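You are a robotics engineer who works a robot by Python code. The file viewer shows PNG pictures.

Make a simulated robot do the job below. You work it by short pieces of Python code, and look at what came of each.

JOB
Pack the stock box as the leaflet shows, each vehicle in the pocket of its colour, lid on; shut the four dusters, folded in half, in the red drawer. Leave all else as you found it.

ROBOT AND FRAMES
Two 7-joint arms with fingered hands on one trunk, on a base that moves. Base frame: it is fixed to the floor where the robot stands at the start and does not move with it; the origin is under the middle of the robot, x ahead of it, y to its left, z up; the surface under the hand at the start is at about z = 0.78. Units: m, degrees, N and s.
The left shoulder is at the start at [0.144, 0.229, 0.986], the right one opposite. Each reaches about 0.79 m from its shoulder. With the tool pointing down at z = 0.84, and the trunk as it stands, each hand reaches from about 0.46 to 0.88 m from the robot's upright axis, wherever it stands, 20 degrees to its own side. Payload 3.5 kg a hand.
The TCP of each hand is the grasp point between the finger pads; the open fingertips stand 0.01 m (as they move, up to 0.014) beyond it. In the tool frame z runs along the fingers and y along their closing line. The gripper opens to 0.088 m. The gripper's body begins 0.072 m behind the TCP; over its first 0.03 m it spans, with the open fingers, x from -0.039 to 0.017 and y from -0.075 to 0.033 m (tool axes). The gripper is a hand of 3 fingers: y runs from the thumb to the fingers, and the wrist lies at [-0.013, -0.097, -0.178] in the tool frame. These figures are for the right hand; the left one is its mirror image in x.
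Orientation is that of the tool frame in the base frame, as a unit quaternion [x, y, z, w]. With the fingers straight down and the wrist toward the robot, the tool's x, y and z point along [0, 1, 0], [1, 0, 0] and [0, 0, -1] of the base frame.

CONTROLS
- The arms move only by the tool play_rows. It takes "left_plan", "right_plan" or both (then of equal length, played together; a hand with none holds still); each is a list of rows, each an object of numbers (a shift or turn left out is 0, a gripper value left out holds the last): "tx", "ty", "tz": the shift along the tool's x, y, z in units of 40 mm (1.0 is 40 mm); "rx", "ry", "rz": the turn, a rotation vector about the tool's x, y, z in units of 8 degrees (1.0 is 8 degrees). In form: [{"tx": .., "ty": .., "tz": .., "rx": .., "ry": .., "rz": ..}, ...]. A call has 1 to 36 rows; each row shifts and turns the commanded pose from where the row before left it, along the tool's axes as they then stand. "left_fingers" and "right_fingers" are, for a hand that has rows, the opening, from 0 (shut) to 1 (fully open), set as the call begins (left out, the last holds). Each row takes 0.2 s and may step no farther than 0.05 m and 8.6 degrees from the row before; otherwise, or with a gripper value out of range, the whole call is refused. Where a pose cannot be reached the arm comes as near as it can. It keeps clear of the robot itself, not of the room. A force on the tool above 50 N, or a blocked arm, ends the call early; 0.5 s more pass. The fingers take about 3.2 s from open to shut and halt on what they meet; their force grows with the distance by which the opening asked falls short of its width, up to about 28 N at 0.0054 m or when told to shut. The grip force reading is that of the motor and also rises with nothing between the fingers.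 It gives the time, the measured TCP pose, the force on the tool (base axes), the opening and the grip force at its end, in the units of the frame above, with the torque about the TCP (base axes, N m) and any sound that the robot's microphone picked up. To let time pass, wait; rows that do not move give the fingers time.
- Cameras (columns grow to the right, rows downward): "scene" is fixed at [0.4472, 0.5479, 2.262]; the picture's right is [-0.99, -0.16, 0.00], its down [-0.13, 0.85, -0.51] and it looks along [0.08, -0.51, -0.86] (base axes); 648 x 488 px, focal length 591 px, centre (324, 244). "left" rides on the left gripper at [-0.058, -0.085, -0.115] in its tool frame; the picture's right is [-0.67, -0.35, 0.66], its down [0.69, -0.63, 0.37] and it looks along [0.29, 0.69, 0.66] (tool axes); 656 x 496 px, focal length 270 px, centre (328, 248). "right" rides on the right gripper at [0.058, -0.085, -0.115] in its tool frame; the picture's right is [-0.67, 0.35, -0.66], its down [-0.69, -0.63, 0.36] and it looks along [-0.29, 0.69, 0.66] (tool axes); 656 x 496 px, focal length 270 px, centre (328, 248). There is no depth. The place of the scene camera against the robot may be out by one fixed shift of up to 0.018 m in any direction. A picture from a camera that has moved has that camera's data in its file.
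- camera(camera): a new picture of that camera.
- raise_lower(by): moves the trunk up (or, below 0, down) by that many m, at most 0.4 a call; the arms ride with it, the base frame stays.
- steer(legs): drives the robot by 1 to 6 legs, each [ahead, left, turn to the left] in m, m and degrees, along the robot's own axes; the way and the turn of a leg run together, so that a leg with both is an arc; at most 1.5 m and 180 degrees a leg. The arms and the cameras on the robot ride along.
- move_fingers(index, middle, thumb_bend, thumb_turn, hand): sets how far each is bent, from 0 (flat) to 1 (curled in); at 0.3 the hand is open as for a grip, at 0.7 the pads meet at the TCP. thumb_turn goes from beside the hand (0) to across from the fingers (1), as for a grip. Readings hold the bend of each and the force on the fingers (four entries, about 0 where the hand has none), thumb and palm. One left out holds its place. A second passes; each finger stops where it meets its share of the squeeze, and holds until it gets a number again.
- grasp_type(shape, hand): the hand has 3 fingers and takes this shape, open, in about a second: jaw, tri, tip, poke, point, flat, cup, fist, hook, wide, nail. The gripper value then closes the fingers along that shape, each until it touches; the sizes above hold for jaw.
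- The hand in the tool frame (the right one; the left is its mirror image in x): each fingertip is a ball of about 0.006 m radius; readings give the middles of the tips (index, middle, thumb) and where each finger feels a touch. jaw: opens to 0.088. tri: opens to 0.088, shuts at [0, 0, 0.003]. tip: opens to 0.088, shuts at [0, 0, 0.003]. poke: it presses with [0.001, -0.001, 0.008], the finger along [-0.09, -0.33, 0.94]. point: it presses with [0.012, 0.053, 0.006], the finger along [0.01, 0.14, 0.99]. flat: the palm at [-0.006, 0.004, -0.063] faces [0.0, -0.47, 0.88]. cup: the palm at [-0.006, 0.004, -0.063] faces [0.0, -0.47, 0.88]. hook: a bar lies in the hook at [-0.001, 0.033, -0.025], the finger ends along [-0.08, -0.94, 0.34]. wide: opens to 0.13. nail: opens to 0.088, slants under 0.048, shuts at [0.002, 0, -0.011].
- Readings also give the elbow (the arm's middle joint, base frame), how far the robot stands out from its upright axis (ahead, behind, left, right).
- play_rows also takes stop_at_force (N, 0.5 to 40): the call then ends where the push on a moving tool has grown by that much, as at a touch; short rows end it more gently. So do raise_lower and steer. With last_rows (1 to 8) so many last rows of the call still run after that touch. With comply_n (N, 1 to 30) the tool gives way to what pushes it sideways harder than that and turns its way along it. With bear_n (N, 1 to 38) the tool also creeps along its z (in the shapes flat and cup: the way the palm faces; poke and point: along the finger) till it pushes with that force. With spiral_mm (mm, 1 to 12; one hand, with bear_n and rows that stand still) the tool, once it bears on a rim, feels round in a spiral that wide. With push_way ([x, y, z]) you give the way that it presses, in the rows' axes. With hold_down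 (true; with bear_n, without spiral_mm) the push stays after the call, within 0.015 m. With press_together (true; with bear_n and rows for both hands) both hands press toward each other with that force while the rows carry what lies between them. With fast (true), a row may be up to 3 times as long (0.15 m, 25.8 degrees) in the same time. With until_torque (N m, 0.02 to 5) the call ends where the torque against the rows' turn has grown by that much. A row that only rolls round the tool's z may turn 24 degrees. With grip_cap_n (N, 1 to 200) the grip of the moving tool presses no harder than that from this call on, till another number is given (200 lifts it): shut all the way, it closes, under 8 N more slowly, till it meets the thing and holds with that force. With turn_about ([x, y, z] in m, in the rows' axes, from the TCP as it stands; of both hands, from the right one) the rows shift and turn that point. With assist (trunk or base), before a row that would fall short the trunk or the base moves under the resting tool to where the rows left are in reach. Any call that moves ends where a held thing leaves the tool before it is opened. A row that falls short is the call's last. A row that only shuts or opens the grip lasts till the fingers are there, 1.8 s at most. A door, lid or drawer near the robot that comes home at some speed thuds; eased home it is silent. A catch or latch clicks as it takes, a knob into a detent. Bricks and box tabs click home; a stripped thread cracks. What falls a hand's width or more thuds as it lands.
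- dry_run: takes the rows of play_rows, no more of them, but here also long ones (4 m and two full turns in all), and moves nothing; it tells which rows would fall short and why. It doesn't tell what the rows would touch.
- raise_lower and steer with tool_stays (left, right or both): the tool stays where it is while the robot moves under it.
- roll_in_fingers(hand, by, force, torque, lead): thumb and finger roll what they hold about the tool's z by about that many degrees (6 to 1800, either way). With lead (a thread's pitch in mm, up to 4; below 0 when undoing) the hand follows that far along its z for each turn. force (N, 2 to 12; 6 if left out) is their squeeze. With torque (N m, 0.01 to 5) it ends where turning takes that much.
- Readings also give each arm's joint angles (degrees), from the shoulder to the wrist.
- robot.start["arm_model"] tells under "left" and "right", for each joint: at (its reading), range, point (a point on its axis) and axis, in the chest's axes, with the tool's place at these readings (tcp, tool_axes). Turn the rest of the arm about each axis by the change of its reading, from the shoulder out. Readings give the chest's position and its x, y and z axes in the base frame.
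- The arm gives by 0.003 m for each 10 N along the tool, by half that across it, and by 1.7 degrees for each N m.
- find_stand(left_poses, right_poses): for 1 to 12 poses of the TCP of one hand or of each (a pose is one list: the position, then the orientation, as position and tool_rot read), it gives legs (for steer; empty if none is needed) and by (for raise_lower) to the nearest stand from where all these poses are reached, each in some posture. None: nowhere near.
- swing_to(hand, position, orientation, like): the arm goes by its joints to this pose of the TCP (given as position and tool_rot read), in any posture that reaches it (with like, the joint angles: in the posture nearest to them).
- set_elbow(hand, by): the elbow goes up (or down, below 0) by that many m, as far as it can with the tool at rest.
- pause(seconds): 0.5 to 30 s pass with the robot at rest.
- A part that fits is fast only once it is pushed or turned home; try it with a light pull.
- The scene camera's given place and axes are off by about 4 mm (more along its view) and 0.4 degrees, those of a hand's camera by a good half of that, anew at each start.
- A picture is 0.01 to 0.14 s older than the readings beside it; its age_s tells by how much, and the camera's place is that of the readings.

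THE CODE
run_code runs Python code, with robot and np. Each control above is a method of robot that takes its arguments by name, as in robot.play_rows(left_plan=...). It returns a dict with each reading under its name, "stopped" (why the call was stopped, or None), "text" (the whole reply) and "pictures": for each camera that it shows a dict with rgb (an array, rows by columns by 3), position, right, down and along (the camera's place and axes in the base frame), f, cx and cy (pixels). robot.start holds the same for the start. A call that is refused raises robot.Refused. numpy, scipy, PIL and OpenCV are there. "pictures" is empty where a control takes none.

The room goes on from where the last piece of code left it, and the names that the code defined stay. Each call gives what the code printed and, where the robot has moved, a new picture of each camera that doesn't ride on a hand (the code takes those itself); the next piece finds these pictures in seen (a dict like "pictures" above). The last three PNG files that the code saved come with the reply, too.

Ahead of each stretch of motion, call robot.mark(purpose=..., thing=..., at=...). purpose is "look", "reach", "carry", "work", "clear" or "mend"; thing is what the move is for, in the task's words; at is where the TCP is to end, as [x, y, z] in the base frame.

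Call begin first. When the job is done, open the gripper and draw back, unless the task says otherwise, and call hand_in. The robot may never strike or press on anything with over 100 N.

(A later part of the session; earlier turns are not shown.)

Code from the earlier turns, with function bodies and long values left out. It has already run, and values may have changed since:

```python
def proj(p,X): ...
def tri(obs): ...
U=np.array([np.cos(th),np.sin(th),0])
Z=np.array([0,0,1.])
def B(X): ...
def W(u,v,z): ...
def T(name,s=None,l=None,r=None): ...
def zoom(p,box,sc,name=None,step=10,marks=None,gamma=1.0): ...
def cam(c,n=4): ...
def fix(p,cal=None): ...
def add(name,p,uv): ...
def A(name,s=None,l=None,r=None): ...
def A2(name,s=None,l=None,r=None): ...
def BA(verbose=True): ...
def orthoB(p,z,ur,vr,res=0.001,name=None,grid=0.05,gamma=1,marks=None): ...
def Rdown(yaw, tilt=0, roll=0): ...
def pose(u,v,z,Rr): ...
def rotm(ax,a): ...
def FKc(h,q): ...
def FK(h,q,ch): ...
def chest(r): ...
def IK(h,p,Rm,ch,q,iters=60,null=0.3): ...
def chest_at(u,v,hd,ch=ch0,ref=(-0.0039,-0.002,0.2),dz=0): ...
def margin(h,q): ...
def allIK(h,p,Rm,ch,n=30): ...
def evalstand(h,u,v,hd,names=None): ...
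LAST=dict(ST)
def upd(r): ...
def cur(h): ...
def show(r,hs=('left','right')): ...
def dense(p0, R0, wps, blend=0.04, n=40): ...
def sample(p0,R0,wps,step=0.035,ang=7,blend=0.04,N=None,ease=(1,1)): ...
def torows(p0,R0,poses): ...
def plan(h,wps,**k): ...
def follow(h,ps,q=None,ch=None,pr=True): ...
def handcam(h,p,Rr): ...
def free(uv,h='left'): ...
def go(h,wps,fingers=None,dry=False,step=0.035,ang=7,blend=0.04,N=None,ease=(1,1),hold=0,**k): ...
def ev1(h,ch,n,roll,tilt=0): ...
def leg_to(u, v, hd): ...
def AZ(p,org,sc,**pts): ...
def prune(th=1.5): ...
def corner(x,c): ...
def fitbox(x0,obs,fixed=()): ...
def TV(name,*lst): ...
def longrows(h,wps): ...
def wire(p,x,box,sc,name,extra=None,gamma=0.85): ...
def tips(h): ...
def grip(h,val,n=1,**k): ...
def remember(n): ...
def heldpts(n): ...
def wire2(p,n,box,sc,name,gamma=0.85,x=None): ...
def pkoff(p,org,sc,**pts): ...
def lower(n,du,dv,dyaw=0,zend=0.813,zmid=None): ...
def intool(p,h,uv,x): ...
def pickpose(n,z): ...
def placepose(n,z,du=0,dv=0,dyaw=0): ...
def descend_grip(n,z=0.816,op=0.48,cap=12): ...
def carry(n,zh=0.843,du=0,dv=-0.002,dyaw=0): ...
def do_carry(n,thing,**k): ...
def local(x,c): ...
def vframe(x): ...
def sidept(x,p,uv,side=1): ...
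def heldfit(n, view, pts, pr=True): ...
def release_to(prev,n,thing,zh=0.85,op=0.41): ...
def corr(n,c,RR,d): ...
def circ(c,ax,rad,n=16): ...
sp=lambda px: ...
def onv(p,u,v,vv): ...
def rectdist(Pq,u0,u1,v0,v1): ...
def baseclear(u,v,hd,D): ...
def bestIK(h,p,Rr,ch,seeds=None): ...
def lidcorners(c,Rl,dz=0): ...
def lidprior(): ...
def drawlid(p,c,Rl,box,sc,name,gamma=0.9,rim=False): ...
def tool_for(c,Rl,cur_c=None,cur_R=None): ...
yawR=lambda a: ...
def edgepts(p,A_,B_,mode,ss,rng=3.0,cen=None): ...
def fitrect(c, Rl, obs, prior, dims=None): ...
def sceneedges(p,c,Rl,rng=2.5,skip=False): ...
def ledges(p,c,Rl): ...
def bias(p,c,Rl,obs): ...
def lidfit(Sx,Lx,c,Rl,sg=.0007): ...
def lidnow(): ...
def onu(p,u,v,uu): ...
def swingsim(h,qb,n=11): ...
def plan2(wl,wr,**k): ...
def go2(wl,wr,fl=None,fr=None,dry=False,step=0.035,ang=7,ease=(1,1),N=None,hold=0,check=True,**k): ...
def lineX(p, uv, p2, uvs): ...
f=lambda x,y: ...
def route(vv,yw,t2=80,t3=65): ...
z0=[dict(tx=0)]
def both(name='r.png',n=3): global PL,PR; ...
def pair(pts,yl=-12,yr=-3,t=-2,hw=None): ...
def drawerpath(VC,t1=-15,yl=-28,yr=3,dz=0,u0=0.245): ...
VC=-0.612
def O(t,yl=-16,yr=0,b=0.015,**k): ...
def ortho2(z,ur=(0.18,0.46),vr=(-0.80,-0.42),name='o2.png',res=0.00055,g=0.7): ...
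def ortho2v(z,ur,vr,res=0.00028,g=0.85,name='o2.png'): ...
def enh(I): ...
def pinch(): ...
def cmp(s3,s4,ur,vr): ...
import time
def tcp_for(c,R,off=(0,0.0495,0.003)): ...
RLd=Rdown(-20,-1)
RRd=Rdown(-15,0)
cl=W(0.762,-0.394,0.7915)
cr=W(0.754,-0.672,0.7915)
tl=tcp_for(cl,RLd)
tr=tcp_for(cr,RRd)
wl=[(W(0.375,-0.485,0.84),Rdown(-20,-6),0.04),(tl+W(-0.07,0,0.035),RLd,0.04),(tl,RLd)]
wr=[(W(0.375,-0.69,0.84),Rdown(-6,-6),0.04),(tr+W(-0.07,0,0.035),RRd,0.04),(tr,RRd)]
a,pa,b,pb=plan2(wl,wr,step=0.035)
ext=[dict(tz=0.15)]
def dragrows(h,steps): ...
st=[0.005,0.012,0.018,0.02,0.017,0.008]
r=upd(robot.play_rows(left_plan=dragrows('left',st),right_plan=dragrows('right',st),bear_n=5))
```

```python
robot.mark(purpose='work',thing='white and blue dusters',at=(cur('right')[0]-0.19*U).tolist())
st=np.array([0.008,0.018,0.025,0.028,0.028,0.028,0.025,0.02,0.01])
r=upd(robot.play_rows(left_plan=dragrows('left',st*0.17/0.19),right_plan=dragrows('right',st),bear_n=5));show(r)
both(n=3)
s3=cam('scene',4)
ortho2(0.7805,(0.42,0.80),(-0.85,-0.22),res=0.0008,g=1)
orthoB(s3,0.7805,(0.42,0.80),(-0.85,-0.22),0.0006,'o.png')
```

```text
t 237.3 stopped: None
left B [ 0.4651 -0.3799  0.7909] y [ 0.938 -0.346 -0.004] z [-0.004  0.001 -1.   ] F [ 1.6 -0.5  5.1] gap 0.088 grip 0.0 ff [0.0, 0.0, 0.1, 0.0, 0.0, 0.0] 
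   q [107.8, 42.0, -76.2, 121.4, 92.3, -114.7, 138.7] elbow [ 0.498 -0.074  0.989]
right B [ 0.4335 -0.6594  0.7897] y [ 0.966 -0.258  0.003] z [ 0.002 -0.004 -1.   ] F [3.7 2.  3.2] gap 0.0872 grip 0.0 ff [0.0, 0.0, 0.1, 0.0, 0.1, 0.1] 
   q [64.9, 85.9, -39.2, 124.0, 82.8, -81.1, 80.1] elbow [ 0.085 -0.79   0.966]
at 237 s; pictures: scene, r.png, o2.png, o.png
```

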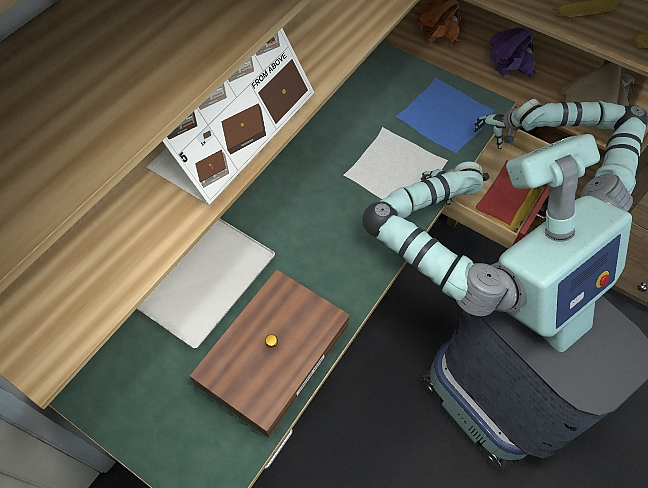

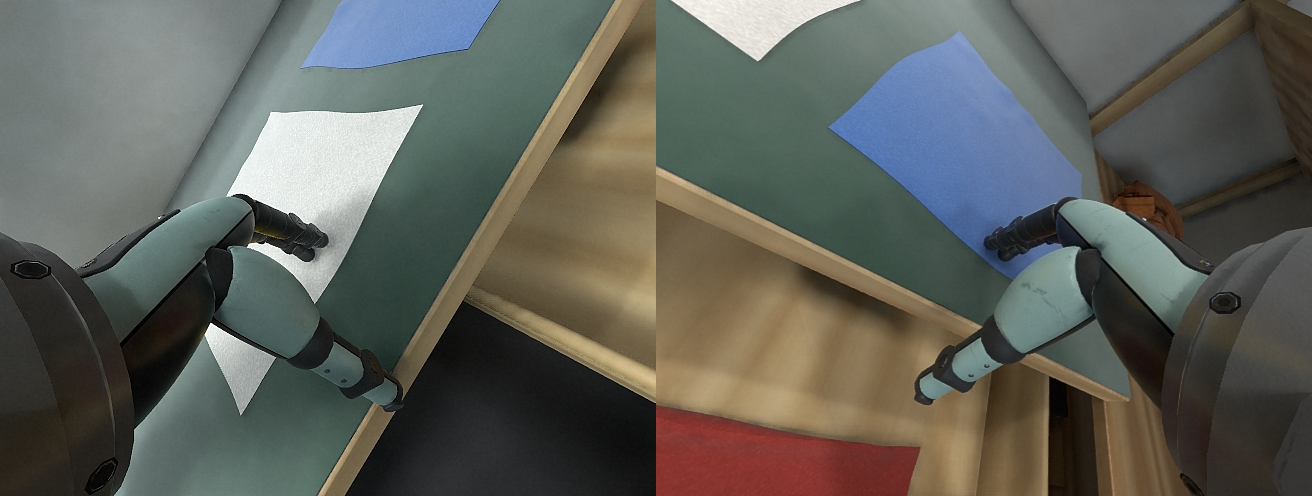

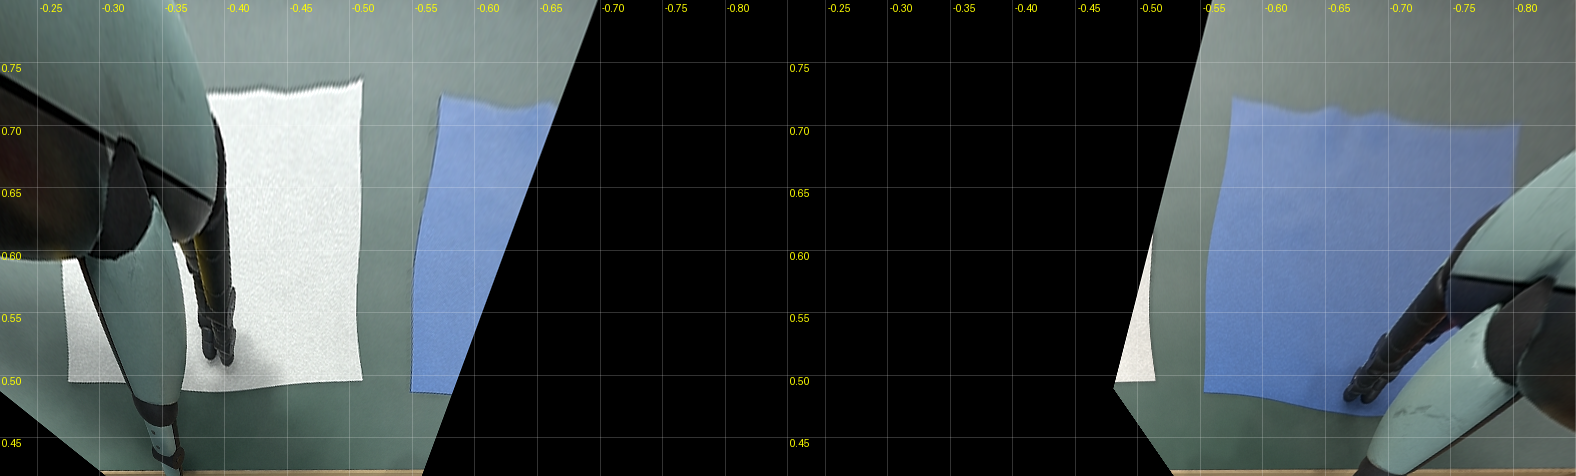

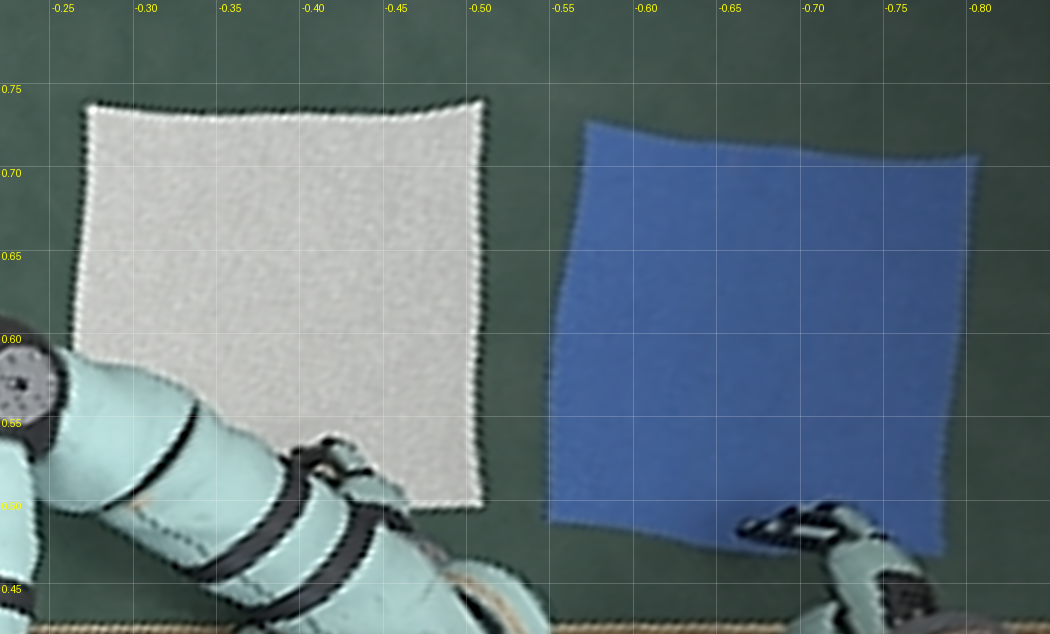

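```python
robot.mark(purpose='reach',thing='white duster',at=W(0.619,-0.485,0.796).tolist())
pl,Rl=cur('left');pr,Rr_=cur('right')
RL=Rdown(-10,1.2);RR=Rdown(-2,1.2)
wl=[(pl+0.028*Z,Rl,0.015),(W(0.61,-0.294,0.825),RL,0.02),(W(0.619,-0.289,0.796),RL)]
wr=[(pr+0.028*Z,Rr_,0.015),(W(0.61,-0.493,0.825),RR,0.02),(W(0.619,-0.485,0.796),RR)]
r=go2(wl,wr,fl=0.5,fr=0.5,step=0.035)
for h in ('left','right'):print(LAST[h+'_fingertips'],[B(t).round(4) for t in tips(h)])
both(n=2);s3=cam('scene',4)
ortho2(0.7805,(0.45,0.80),(-0.58,-0.22),res=0.0006,g=1)
```

```text
t 240.6 stopped: None
left B [ 0.6195 -0.2888  0.7928] y [ 0.984 -0.18   0.004] z [ 0.004 -0.001 -1.   ] F [-1.1  1.6  0.6] gap 0.0444 grip 0.0 ff [0.0, 0.0, 0.0, 0.0, 0.0, 0.0] 
   q [97.6, 59.5, -68.2, 109.4, 83.8, -100.5, 112.7] elbow [0.491 0.029 0.975]
right B [ 0.6219 -0.4854  0.794 ] y [ 0.999 -0.039  0.012] z [ 0.012  0.004 -1.   ] F [ 0.1 -0.   1.3] gap 0.0432 grip 0.0 ff [0.0, 0.1, 0.1, 0.0, 0.1, 0.1] 
   q [91.3, 40.5, -51.8, 86.3, 76.7, -90.3, 71.5] elbow [ 0.292 -0.661  0.916]
   err mm [[0.5, 0.2, -3.2], [2.9, -0.4, -2.0]] rows 11
[[-0.005, 0.0282, 0.0035], [0.0097, 0.0282, 0.0044], [0.0002, -0.0289, 0.0031]] [array([ 0.6463, -0.2988,  0.7894]), array([ 0.649 , -0.2843,  0.7885]), array([ 0.5911, -0.2834,  0.7896])]
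[[0.0051, 0.0269, 0.0032], [-0.0085, 0.028, 0.0036], [0.0004, -0.0289, 0.0036]] [array([ 0.649 , -0.4814,  0.7911]), array([ 0.6496, -0.495 ,  0.7907]), array([ 0.5931, -0.4839,  0.7901])]
at 241 s; pictures: scene, r.png, o2.png
```

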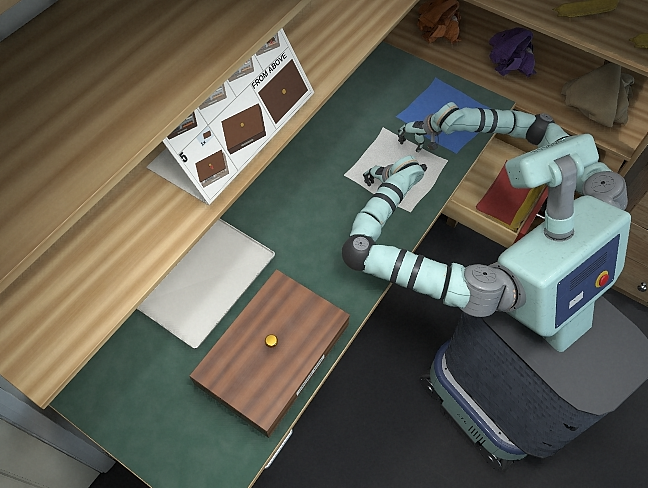

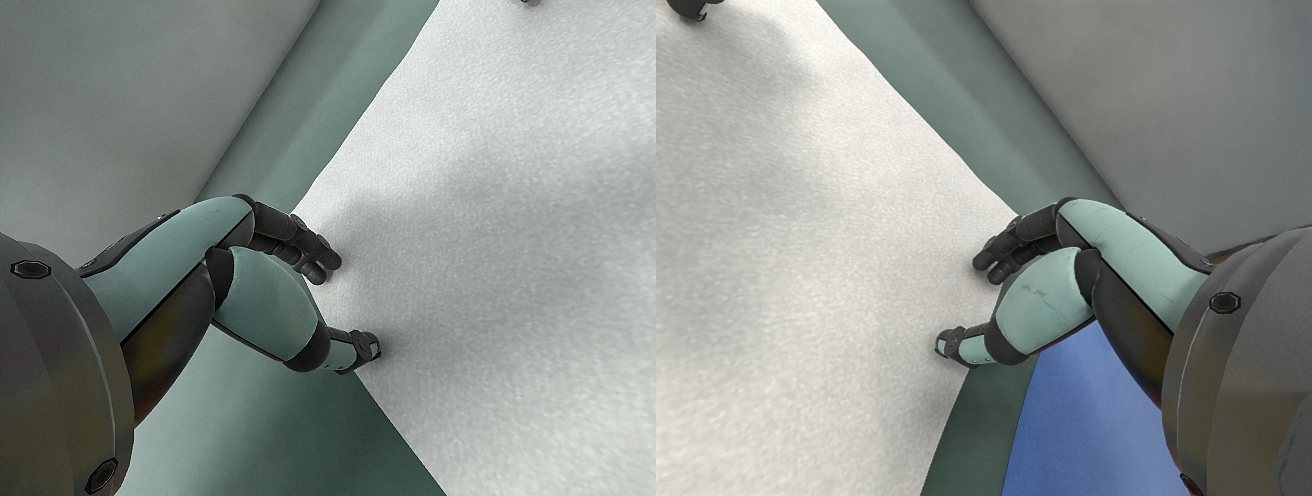

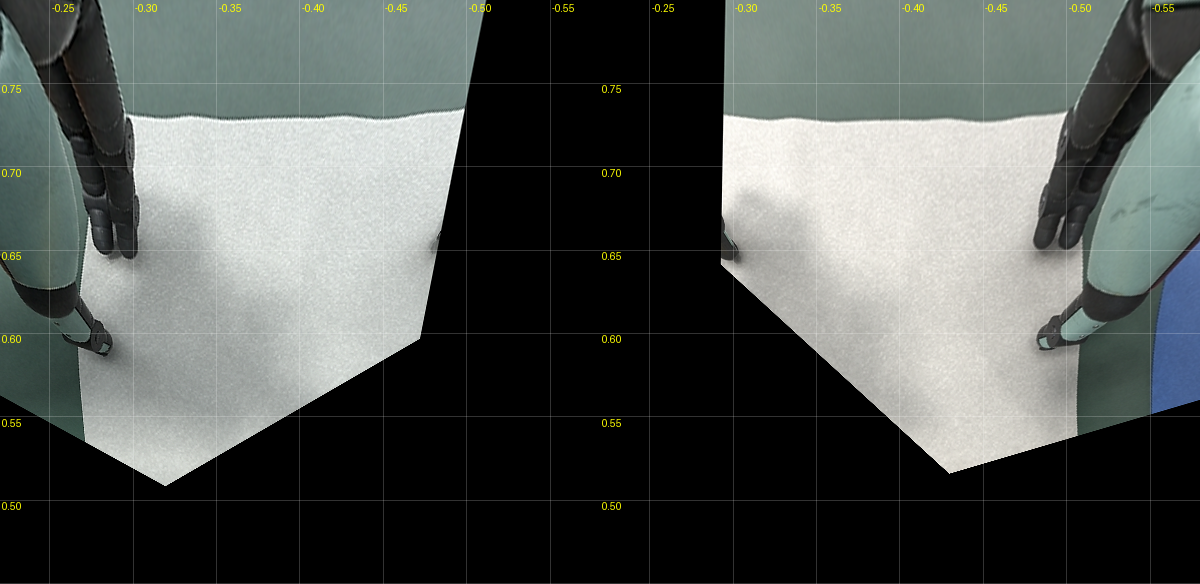

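```python
robot.mark(purpose='work',thing='white duster',at=W(0.617,-0.485,0.79).tolist())
a=torows(*cur('left'),[(W(0.617,-0.289,0.7918),Rdown(-10.4,1.2))])
b=torows(*cur('right'),[(W(0.617,-0.485,0.7918),Rdown(-2.2,0.7))])
r=upd(robot.play_rows(left_plan=a+z0*4,right_plan=b+z0*4,bear_n=7));show(r)
for h in ('left','right'):print(LAST[h+'_fingertips'],[B(t).round(4) for t in tips(h)])
r=upd(robot.play_rows(left_plan=z0*1,right_plan=z0*1,left_fingers=0,right_fingers=0,bear_n=6,grip_cap_n=15));show(r)
for h in ('left','right'):print(LAST[h+'_fingertips'])
both(n=2)
s4=cam('scene',4)
cmp(s3,s4,(0.45,0.79),(-0.58,-0.22))
ortho2(0.7805,(0.45,0.80),(-0.58,-0.22),res=0.0006,g=1)
```

```text
t 242.1 stopped: None
left B [ 0.6169 -0.2889  0.7916] y [ 0.985 -0.173  0.021] z [ 0.021 -0.006 -1.   ] F [ 1.1 -0.2  7.9] gap 0.0432 grip 0.0 ff [0.1, 0.1, 0.0, 0.0, 0.1, 0.0] 
   q [97.2, 59.4, -68.5, 110.2, 82.5, -100.9, 114.3] elbow [0.491 0.029 0.973]
right B [ 0.6165 -0.4849  0.7904] y [ 0.999 -0.039  0.012] z [ 0.012 -0.001 -1.   ] F [-0.  -1.1  7.4] gap 0.0432 grip 0.0 ff [0.0, 0.0, 0.0, 0.1, 0.1, 0.0] 
   q [90.6, 40.9, -52.1, 87.5, 76.1, -90.5, 72.3] elbow [ 0.289 -0.663  0.913]
[[-0.005, 0.0282, 0.0035], [0.0097, 0.0282, 0.0044], [0.0007, -0.027, 0.0032]] [array([ 0.6438, -0.2987,  0.7887]), array([ 0.6464, -0.2842,  0.7878]), array([ 0.5905, -0.2835,  0.7878])]
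[[0.0051, 0.0269, 0.0032], [-0.0085, 0.028, 0.0036], [0.0004, -0.0289, 0.0036]] [array([ 0.6436, -0.4808,  0.7875]), array([ 0.6442, -0.4945,  0.7871]), array([ 0.5877, -0.4834,  0.7865])]
t 245.0 stopped: None
left B [ 0.6166 -0.2891  0.7908] y [ 0.985 -0.173  0.024] z [ 0.024 -0.005 -1.   ] F [-1.1  1.5  7.2] gap 0.0 grip 14.9 ff [0.1, 0.0, 0.0, 0.0, 0.0, 0.0] 
   q [97.1, 59.3, -68.6, 110.3, 82.2, -100.9, 114.4] elbow [0.491 0.028 0.973]
right B [ 0.6166 -0.4844  0.791 ] y [ 0.999 -0.039  0.018] z [ 0.018 -0.002 -1.   ] F [-0.1  2.2  5.5] gap 0.0 grip 14.6 ff [0.1, 0.0, 0.1, 0.1, 0.0, 0.0] 
   q [90.5, 41.0, -52.0, 87.8, 75.9, -90.4, 72.4] elbow [ 0.288 -0.663  0.913]
[[-0.005, -0.003, 0.001], [0.0087, -0.004, 0.0016], [-0.0019, -0.0141, 0.0016]]
[[0.0046, -0.0011, 0.0018], [-0.0076, -0.0014, 0.0028], [-0.0008, -0.0094, 0.0027]]
at 246 s; pictures: scene, r.png, o.png, o2.png
```

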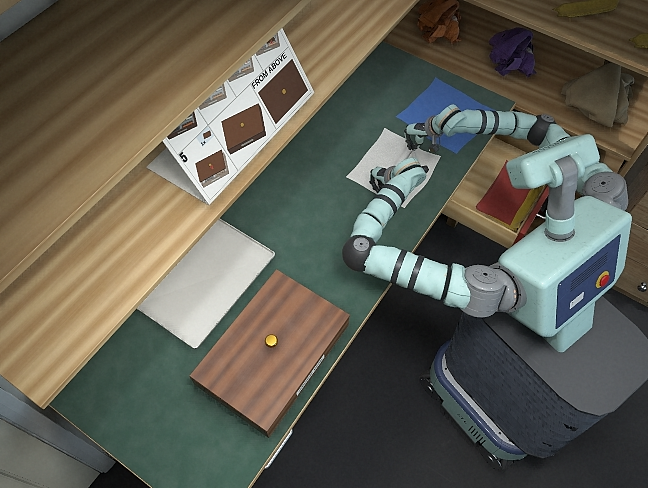

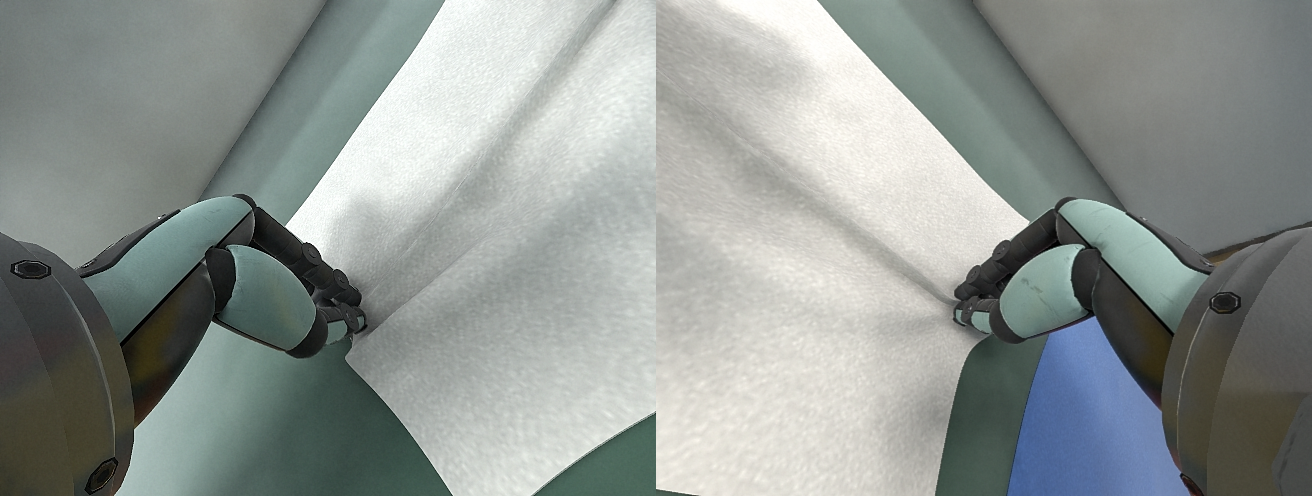

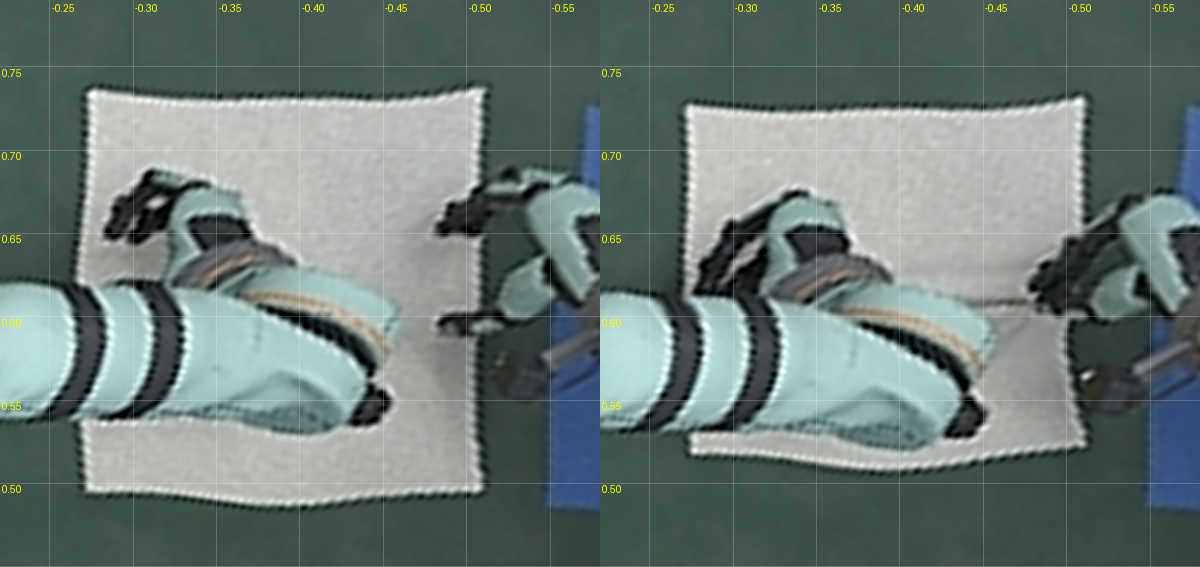

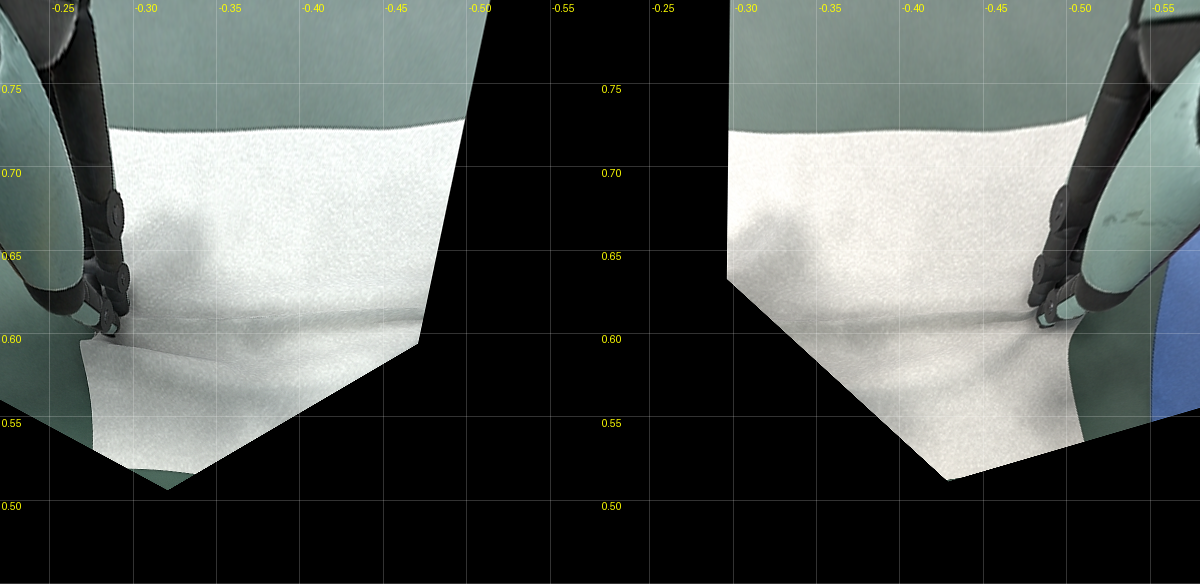

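```python
robot.mark(purpose='carry',thing='white duster',at=W(0.617,-0.485,0.83).tolist())
pl,Rl=cur('left');pr,Rr_=cur('right')
r=go2([(pl+0.04*Z,Rl)],[(pr+0.04*Z,Rr_)],step=0.014)
both(n=2)
ortho2(0.7805,(0.48,0.78),(-0.57,-0.22),res=0.0005,g=1)
for h in ('left','right'):print([B(t).round(4) for t in tips(h)])
```

```text
t 246.6 stopped: None
left B [ 0.6164 -0.2891  0.8291] y [ 0.985 -0.173  0.024] z [ 0.024 -0.005 -1.   ] F [-0.4  1.  -0.9] gap 0.0 grip 14.3 ff [0.0, 0.0, 0.0, 0.0, 0.1, 0.0] 
   q [101.5, 60.8, -67.1, 110.6, 88.6, -104.2, 114.3] elbow [0.49  0.029 0.995]
right B [ 0.6166 -0.4846  0.829 ] y [ 0.999 -0.039  0.015] z [ 0.015 -0.003 -1.   ] F [-0.4  3.4 -0.3] gap 0.0 grip 14.4 ff [0.0, 0.0, 0.0, 0.0, 0.0, 0.1] 
   q [94.4, 41.9, -50.8, 88.0, 81.0, -94.8, 73.6] elbow [ 0.293 -0.663  0.934]
   err mm [[-0.1, 0.0, -1.7], [-0.0, -0.2, -2.0]] rows 3
[array([ 0.6124, -0.2943,  0.8266]), array([ 0.6121, -0.2798,  0.8274]), array([ 0.6044, -0.2879,  0.8272])]
[array([ 0.6155, -0.4791,  0.8266]), array([ 0.6149, -0.4922,  0.8262]), array([ 0.6083, -0.485 ,  0.8272])]
at 247 s; pictures: scene, r.png, o2.png
```

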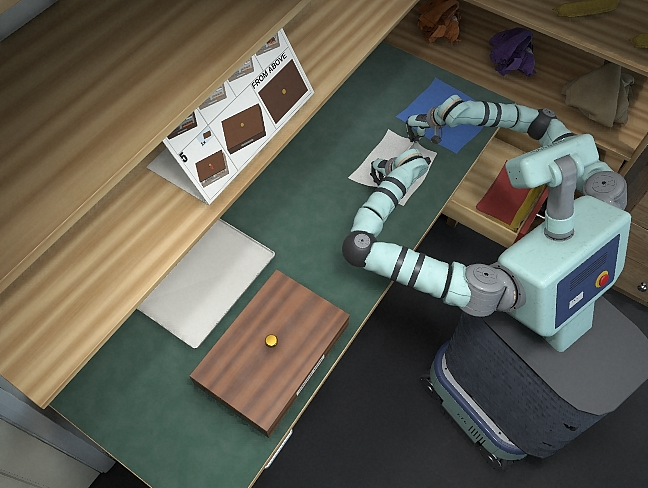

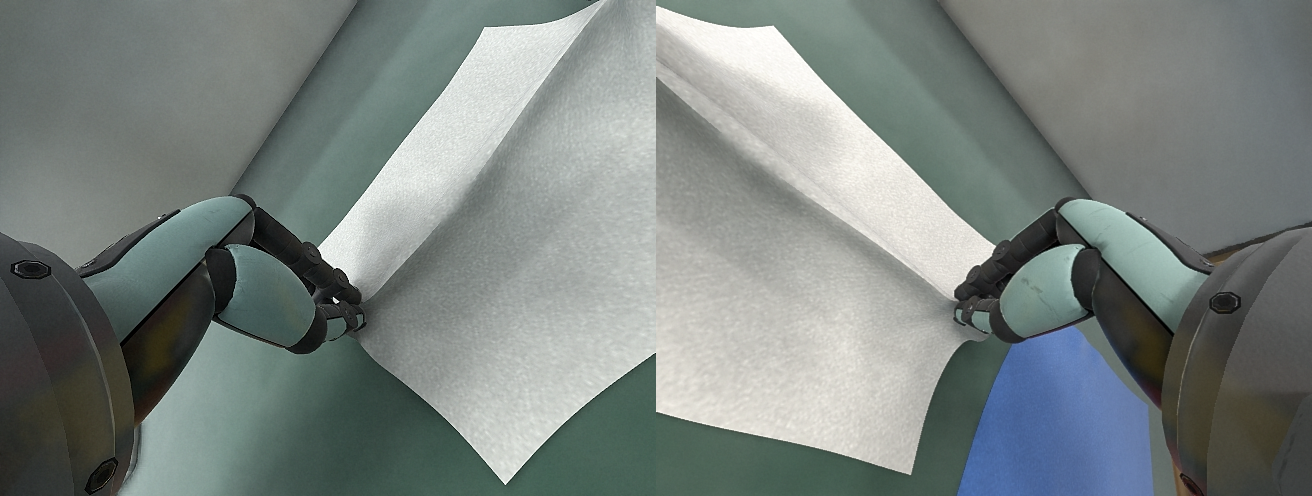

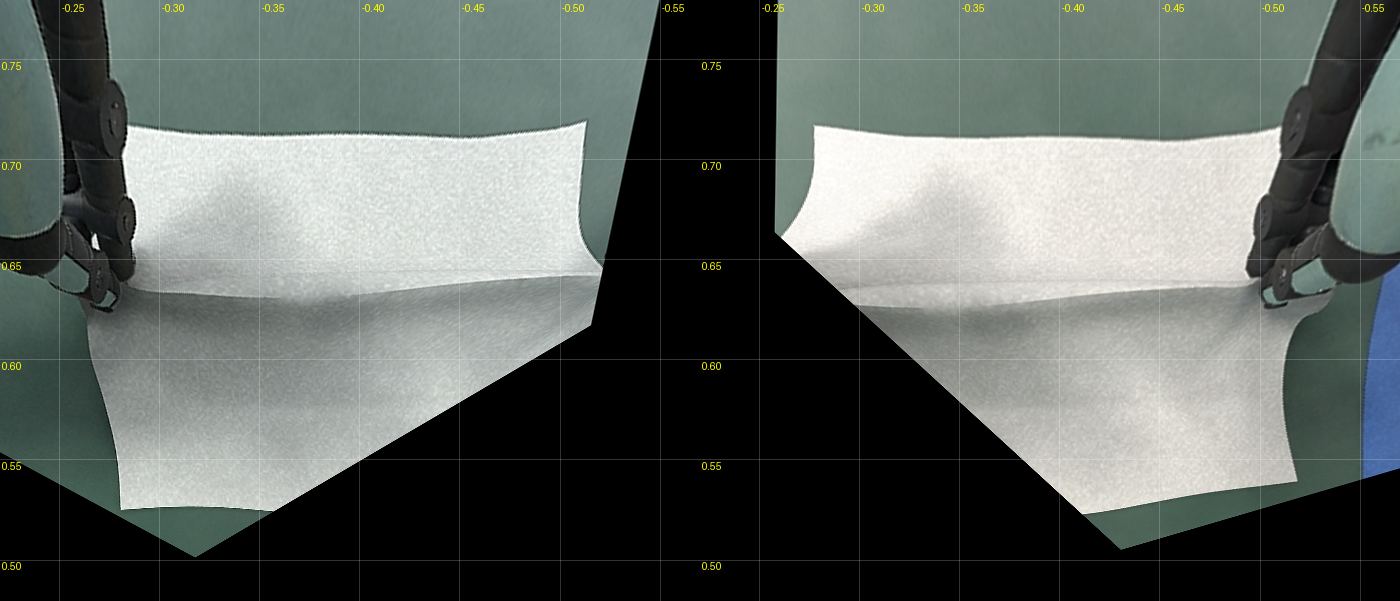

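```python
robot.mark(purpose='carry',thing='white duster',at=W(0.255,VC-0.096,0.805).tolist())
path=[(0.608,-0.392,0.92,O(0,-12,-2,0.04,du=0.001)),(0.50,-0.46,0.935,O(-5,-17,-2,0.05)),(0.36,-0.565,0.925,O(-16,-24,0,0.05)),(0.266,VC,0.86,O(-28,-25,0,0.04)),(0.255,VC,0.805,O(-29,-25,0))]
r=go2(*pair(path,hw=0.096),step=0.03)
if r is not None:
    both(n=1);time.sleep(0.8);both(n=1)
    ortho2v(0.665,(0.19,0.37),(-0.77,-0.46))
```

```text
t 252.0 stopped: None
left B [ 0.2549 -0.5152  0.8033] y [ 0.793 -0.37  -0.484] z [-0.439  0.204 -0.875] F [ 0.4 -1.1  0.1] gap 0.0 grip 14.5 ff [0.0, 0.1, 0.0, 0.0, 0.0, 0.0] 
   q [123.9, 5.9, -75.4, 89.4, 123.7, -107.4, 137.5] elbow [ 0.411 -0.257  1.021]
right B [ 0.255  -0.709   0.8038] y [ 0.875  0.004 -0.484] z [-0.484 -0.    -0.875] F [-0.8  0.2 -0.1] gap 0.0 grip 14.9 ff [0.0, 0.0, 0.0, 0.0, 0.0, 0.0] 
   q [64.7, 117.8, -48.3, 127.3, 126.5, -76.9, 36.8] elbow [-0.022 -0.76   1.085]
   err mm [[-0.1, 0.8, -1.7], [0.0, -1.0, -1.2]] rows 21
at 253 s; pictures: scene, r.png, o2.png
```

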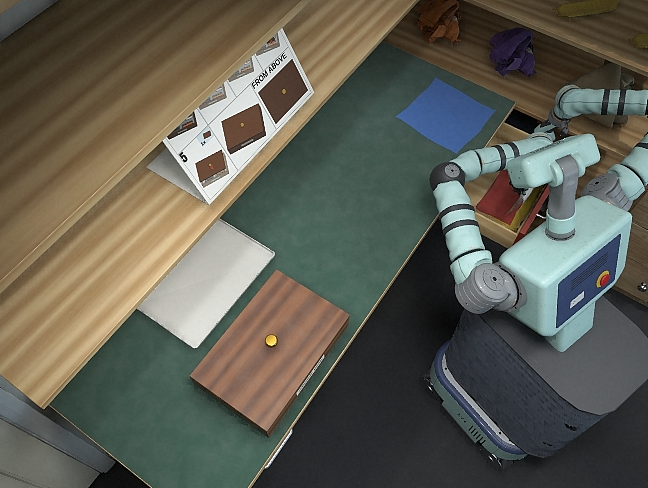

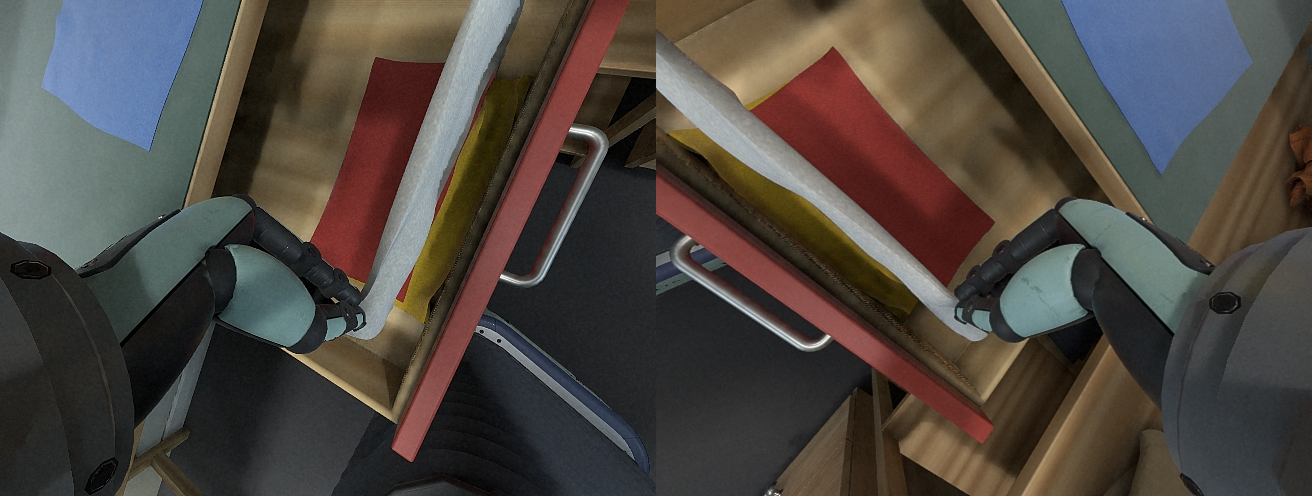

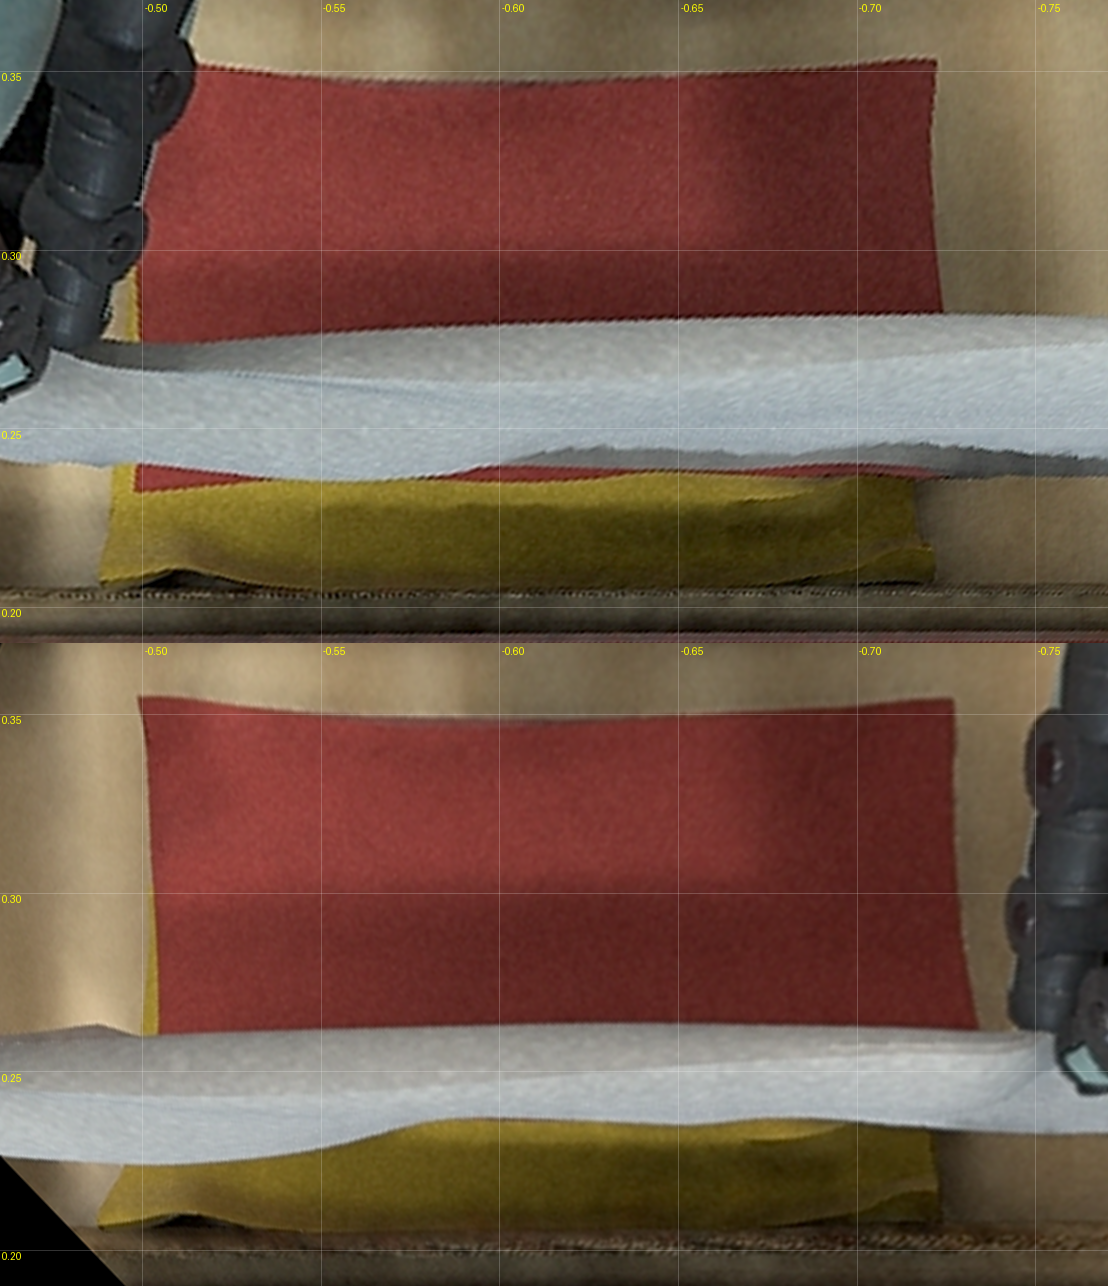

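```python
robot.mark(purpose='work',thing='white duster',at=W(0.357,VC-0.096,0.683).tolist())
lay=[(0.272,VC,0.795,O(-27,-25,0,0.006)),(0.279,VC,0.778,O(-26,-25,0,0.005)),(0.279,VC,0.762,O(-25,-25,0,0.005)),(0.296,VC,0.744,O(-22,-24,0,0.01)),(0.33,VC,0.71,O(-14,-21,0,0.01)),(0.356,VC,0.683,O(-8,-18,0))]
r=go2(*pair(lay,hw=0.096),step=0.013)
both(n=2)
ortho2v(0.660,(0.19,0.40),(-0.77,-0.46),res=0.00032,g=1.1)
```

```text
t 256.0 stopped: None
left B [ 0.3566 -0.5163  0.6838] y [ 0.942 -0.308 -0.136] z [-0.13   0.04  -0.991] F [-0.   0.5  0.7] gap 0.0 grip 15.2 ff [0.0, 0.0, 0.0, 0.0, 0.0, 0.0] 
   q [112.3, 6.9, -90.3, 90.7, 90.2, -102.0, 145.2] elbow [ 0.428 -0.241  0.956]
right B [ 0.3562 -0.7081  0.6828] y [ 0.99   0.    -0.141] z [-0.141 -0.002 -0.99 ] F [0.2 0.8 0.3] gap 0.0 grip 15.1 ff [0.0, 0.0, 0.1, 0.2, 0.0, 0.0] 
   q [53.0, 97.7, -52.3, 120.1, 80.3, -47.1, 45.3] elbow [ 0.03  -0.791  0.994]
   err mm [[0.6, -0.3, 0.8], [0.2, -0.1, -0.2]] rows 15
at 256 s; pictures: scene, r.png, o2.png
```

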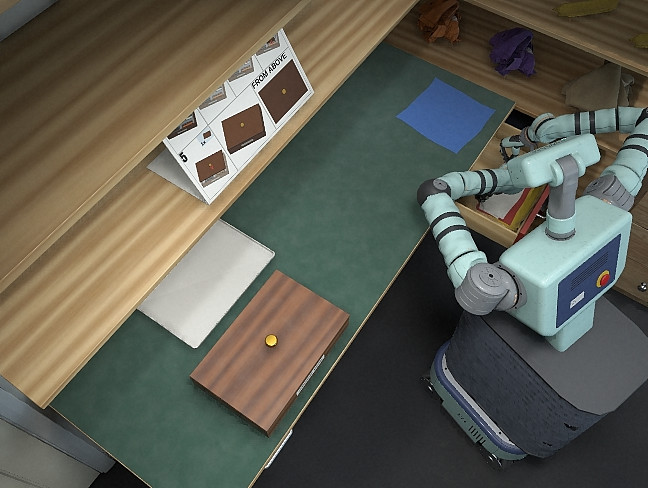

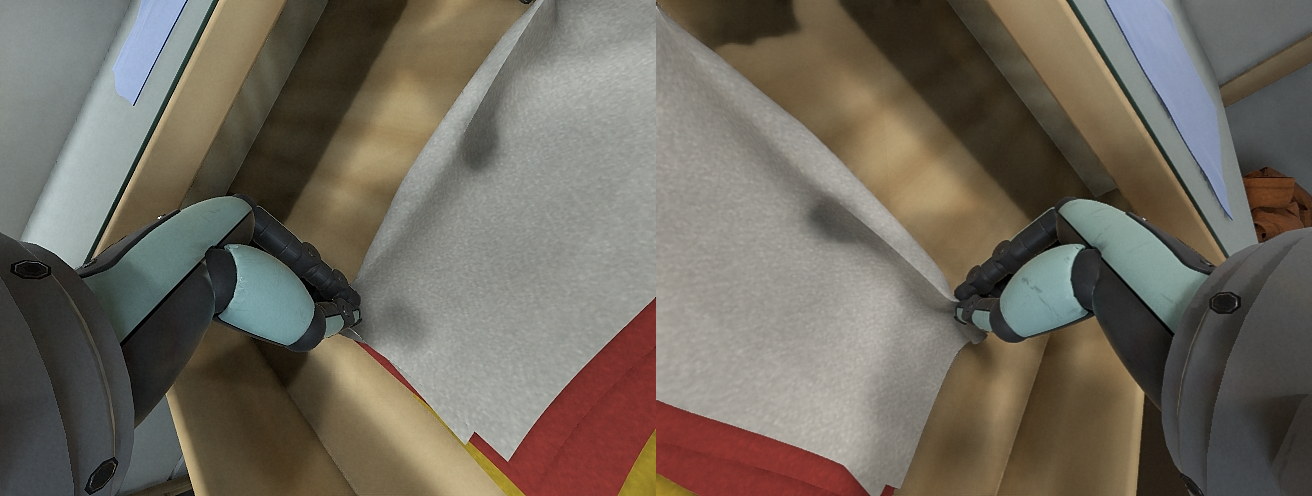

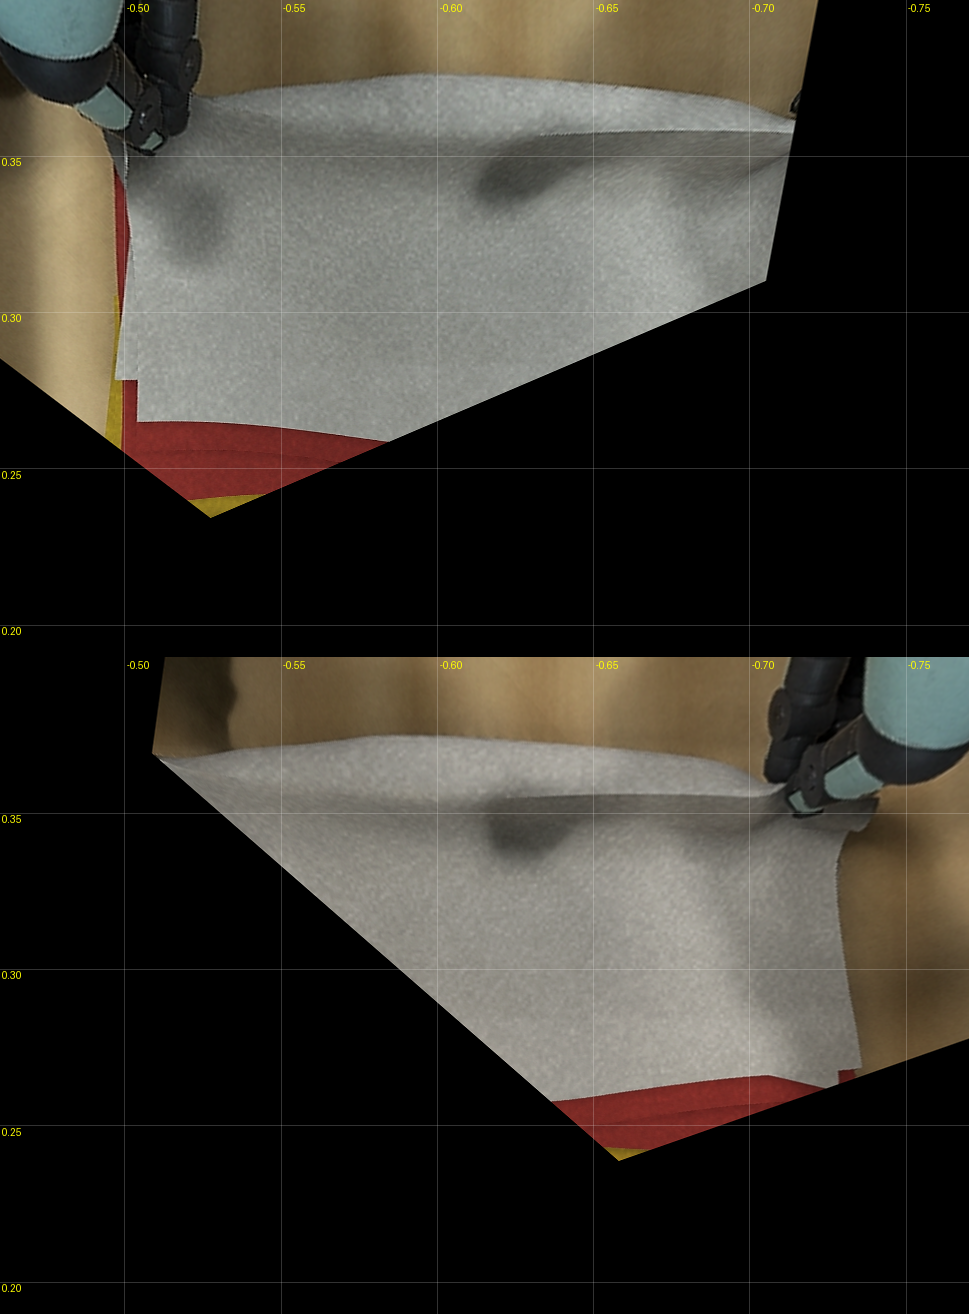

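```python
robot.mark(purpose='work',thing='white duster',at=W(0.369,VC-0.096,0.673).tolist())
r=go2(*pair([(0.3735,VC,0.673,O(6,-16,0,du=0.004))],hw=0.096),step=0.008,ang=5)
robot.mark(purpose='clear',thing='white duster',at=W(0.345,VC-0.1,0.79).tolist())
r=upd(robot.play_rows(left_plan=z0,right_plan=z0,left_fingers=0.2,right_fingers=0.2));show(r)
r=go2(*pair([(0.366,VC,0.695,O(5,-16,0,du=0.003)),(0.345,VC-0.004,0.74,O(0,-18,0)),(0.345,VC-0.012,0.80,O(-8,-20,-3))],hw=0.097),fl=0.45,fr=0.45,step=0.03)
both(n=2)
ortho2v(0.659,(0.19,0.42),(-0.77,-0.46),res=0.00035,g=1.1)
```

```text
t 257.0 stopped: None
left B [ 0.3781 -0.5157  0.6732] y [ 0.957 -0.272  0.101] z [ 0.098 -0.023 -0.995] F [-0.9  0.8  2.4] gap 0.0 grip 15.4 ff [0.0, 0.1, 0.1, 0.0, 0.0, 0.1] 
   q [114.0, 4.0, -97.5, 91.6, 82.7, -107.5, 157.7] elbow [ 0.418 -0.252  0.957]
right B [ 0.369  -0.7078  0.6734] y [ 0.995 -0.004  0.101] z [ 0.101  0.006 -0.995] F [1.5 1.3 1.9] gap 0.0 grip 14.9 ff [0.0, 0.1, 0.0, 0.1, 0.1, 0.0] 
   q [40.6, 98.5, -47.2, 121.9, 48.4, -29.4, 61.6] elbow [ 0.013 -0.79   0.988]
   err mm [[0.6, 0.3, 0.2], [-0.5, 0.2, 0.4]] rows 3
t 258.2 stopped: None
left B [ 0.3779 -0.5156  0.6729] y [ 0.957 -0.272  0.1  ] z [ 0.097 -0.025 -0.995] F [-0.9  0.8  2.2] gap 0.018 grip 0.0 ff [0.0, 0.0, 0.1, 0.0, 0.0, 0.1] 
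   q [114.0, 4.0, -97.5, 91.6, 82.8, -107.5, 157.6] elbow [ 0.418 -0.252  0.957]
right B [ 0.3697 -0.7078  0.6734] y [ 0.995 -0.004  0.101] z [ 0.101  0.006 -0.995] F [0.8 1.4 1.3] gap 0.0172 grip 0.0 ff [0.0, 0.1, 0.0, 0.1, 0.0, 0.1] 
   q [40.8, 98.3, -47.3, 121.9, 48.7, -29.5, 61.5] elbow [ 0.014 -0.79   0.988]
t 260.0 stopped: None
left B [ 0.3441 -0.5268  0.8002] y [ 0.931 -0.338 -0.14 ] z [-0.131  0.049 -0.99 ] F [-0.2  0.7 -0.1] gap 0.0388 grip 0.0 ff [0.0, 0.1, 0.1, 0.0, 0.0, 0.1] 
   q [124.8, 10.1, -80.6, 92.5, 106.8, -109.9, 143.8] elbow [ 0.423 -0.242  1.031]
right B [ 0.3437 -0.72    0.7998] y [ 0.99  -0.049 -0.133] z [-0.132  0.007 -0.991] F [0.5 0.8 1.3] gap 0.0388 grip 0.1 ff [0.0, 0.1, 0.0, 0.1, 0.0, 0.1] 
   q [54.7, 113.4, -40.1, 123.6, 106.0, -52.7, 38.1] elbow [-0.006 -0.77   1.07 ]
   err mm [[-0.9, 0.2, 0.2], [-1.3, 1.0, -0.2]] rows 7
at 260 s; pictures: scene, r.png, o2.png
```

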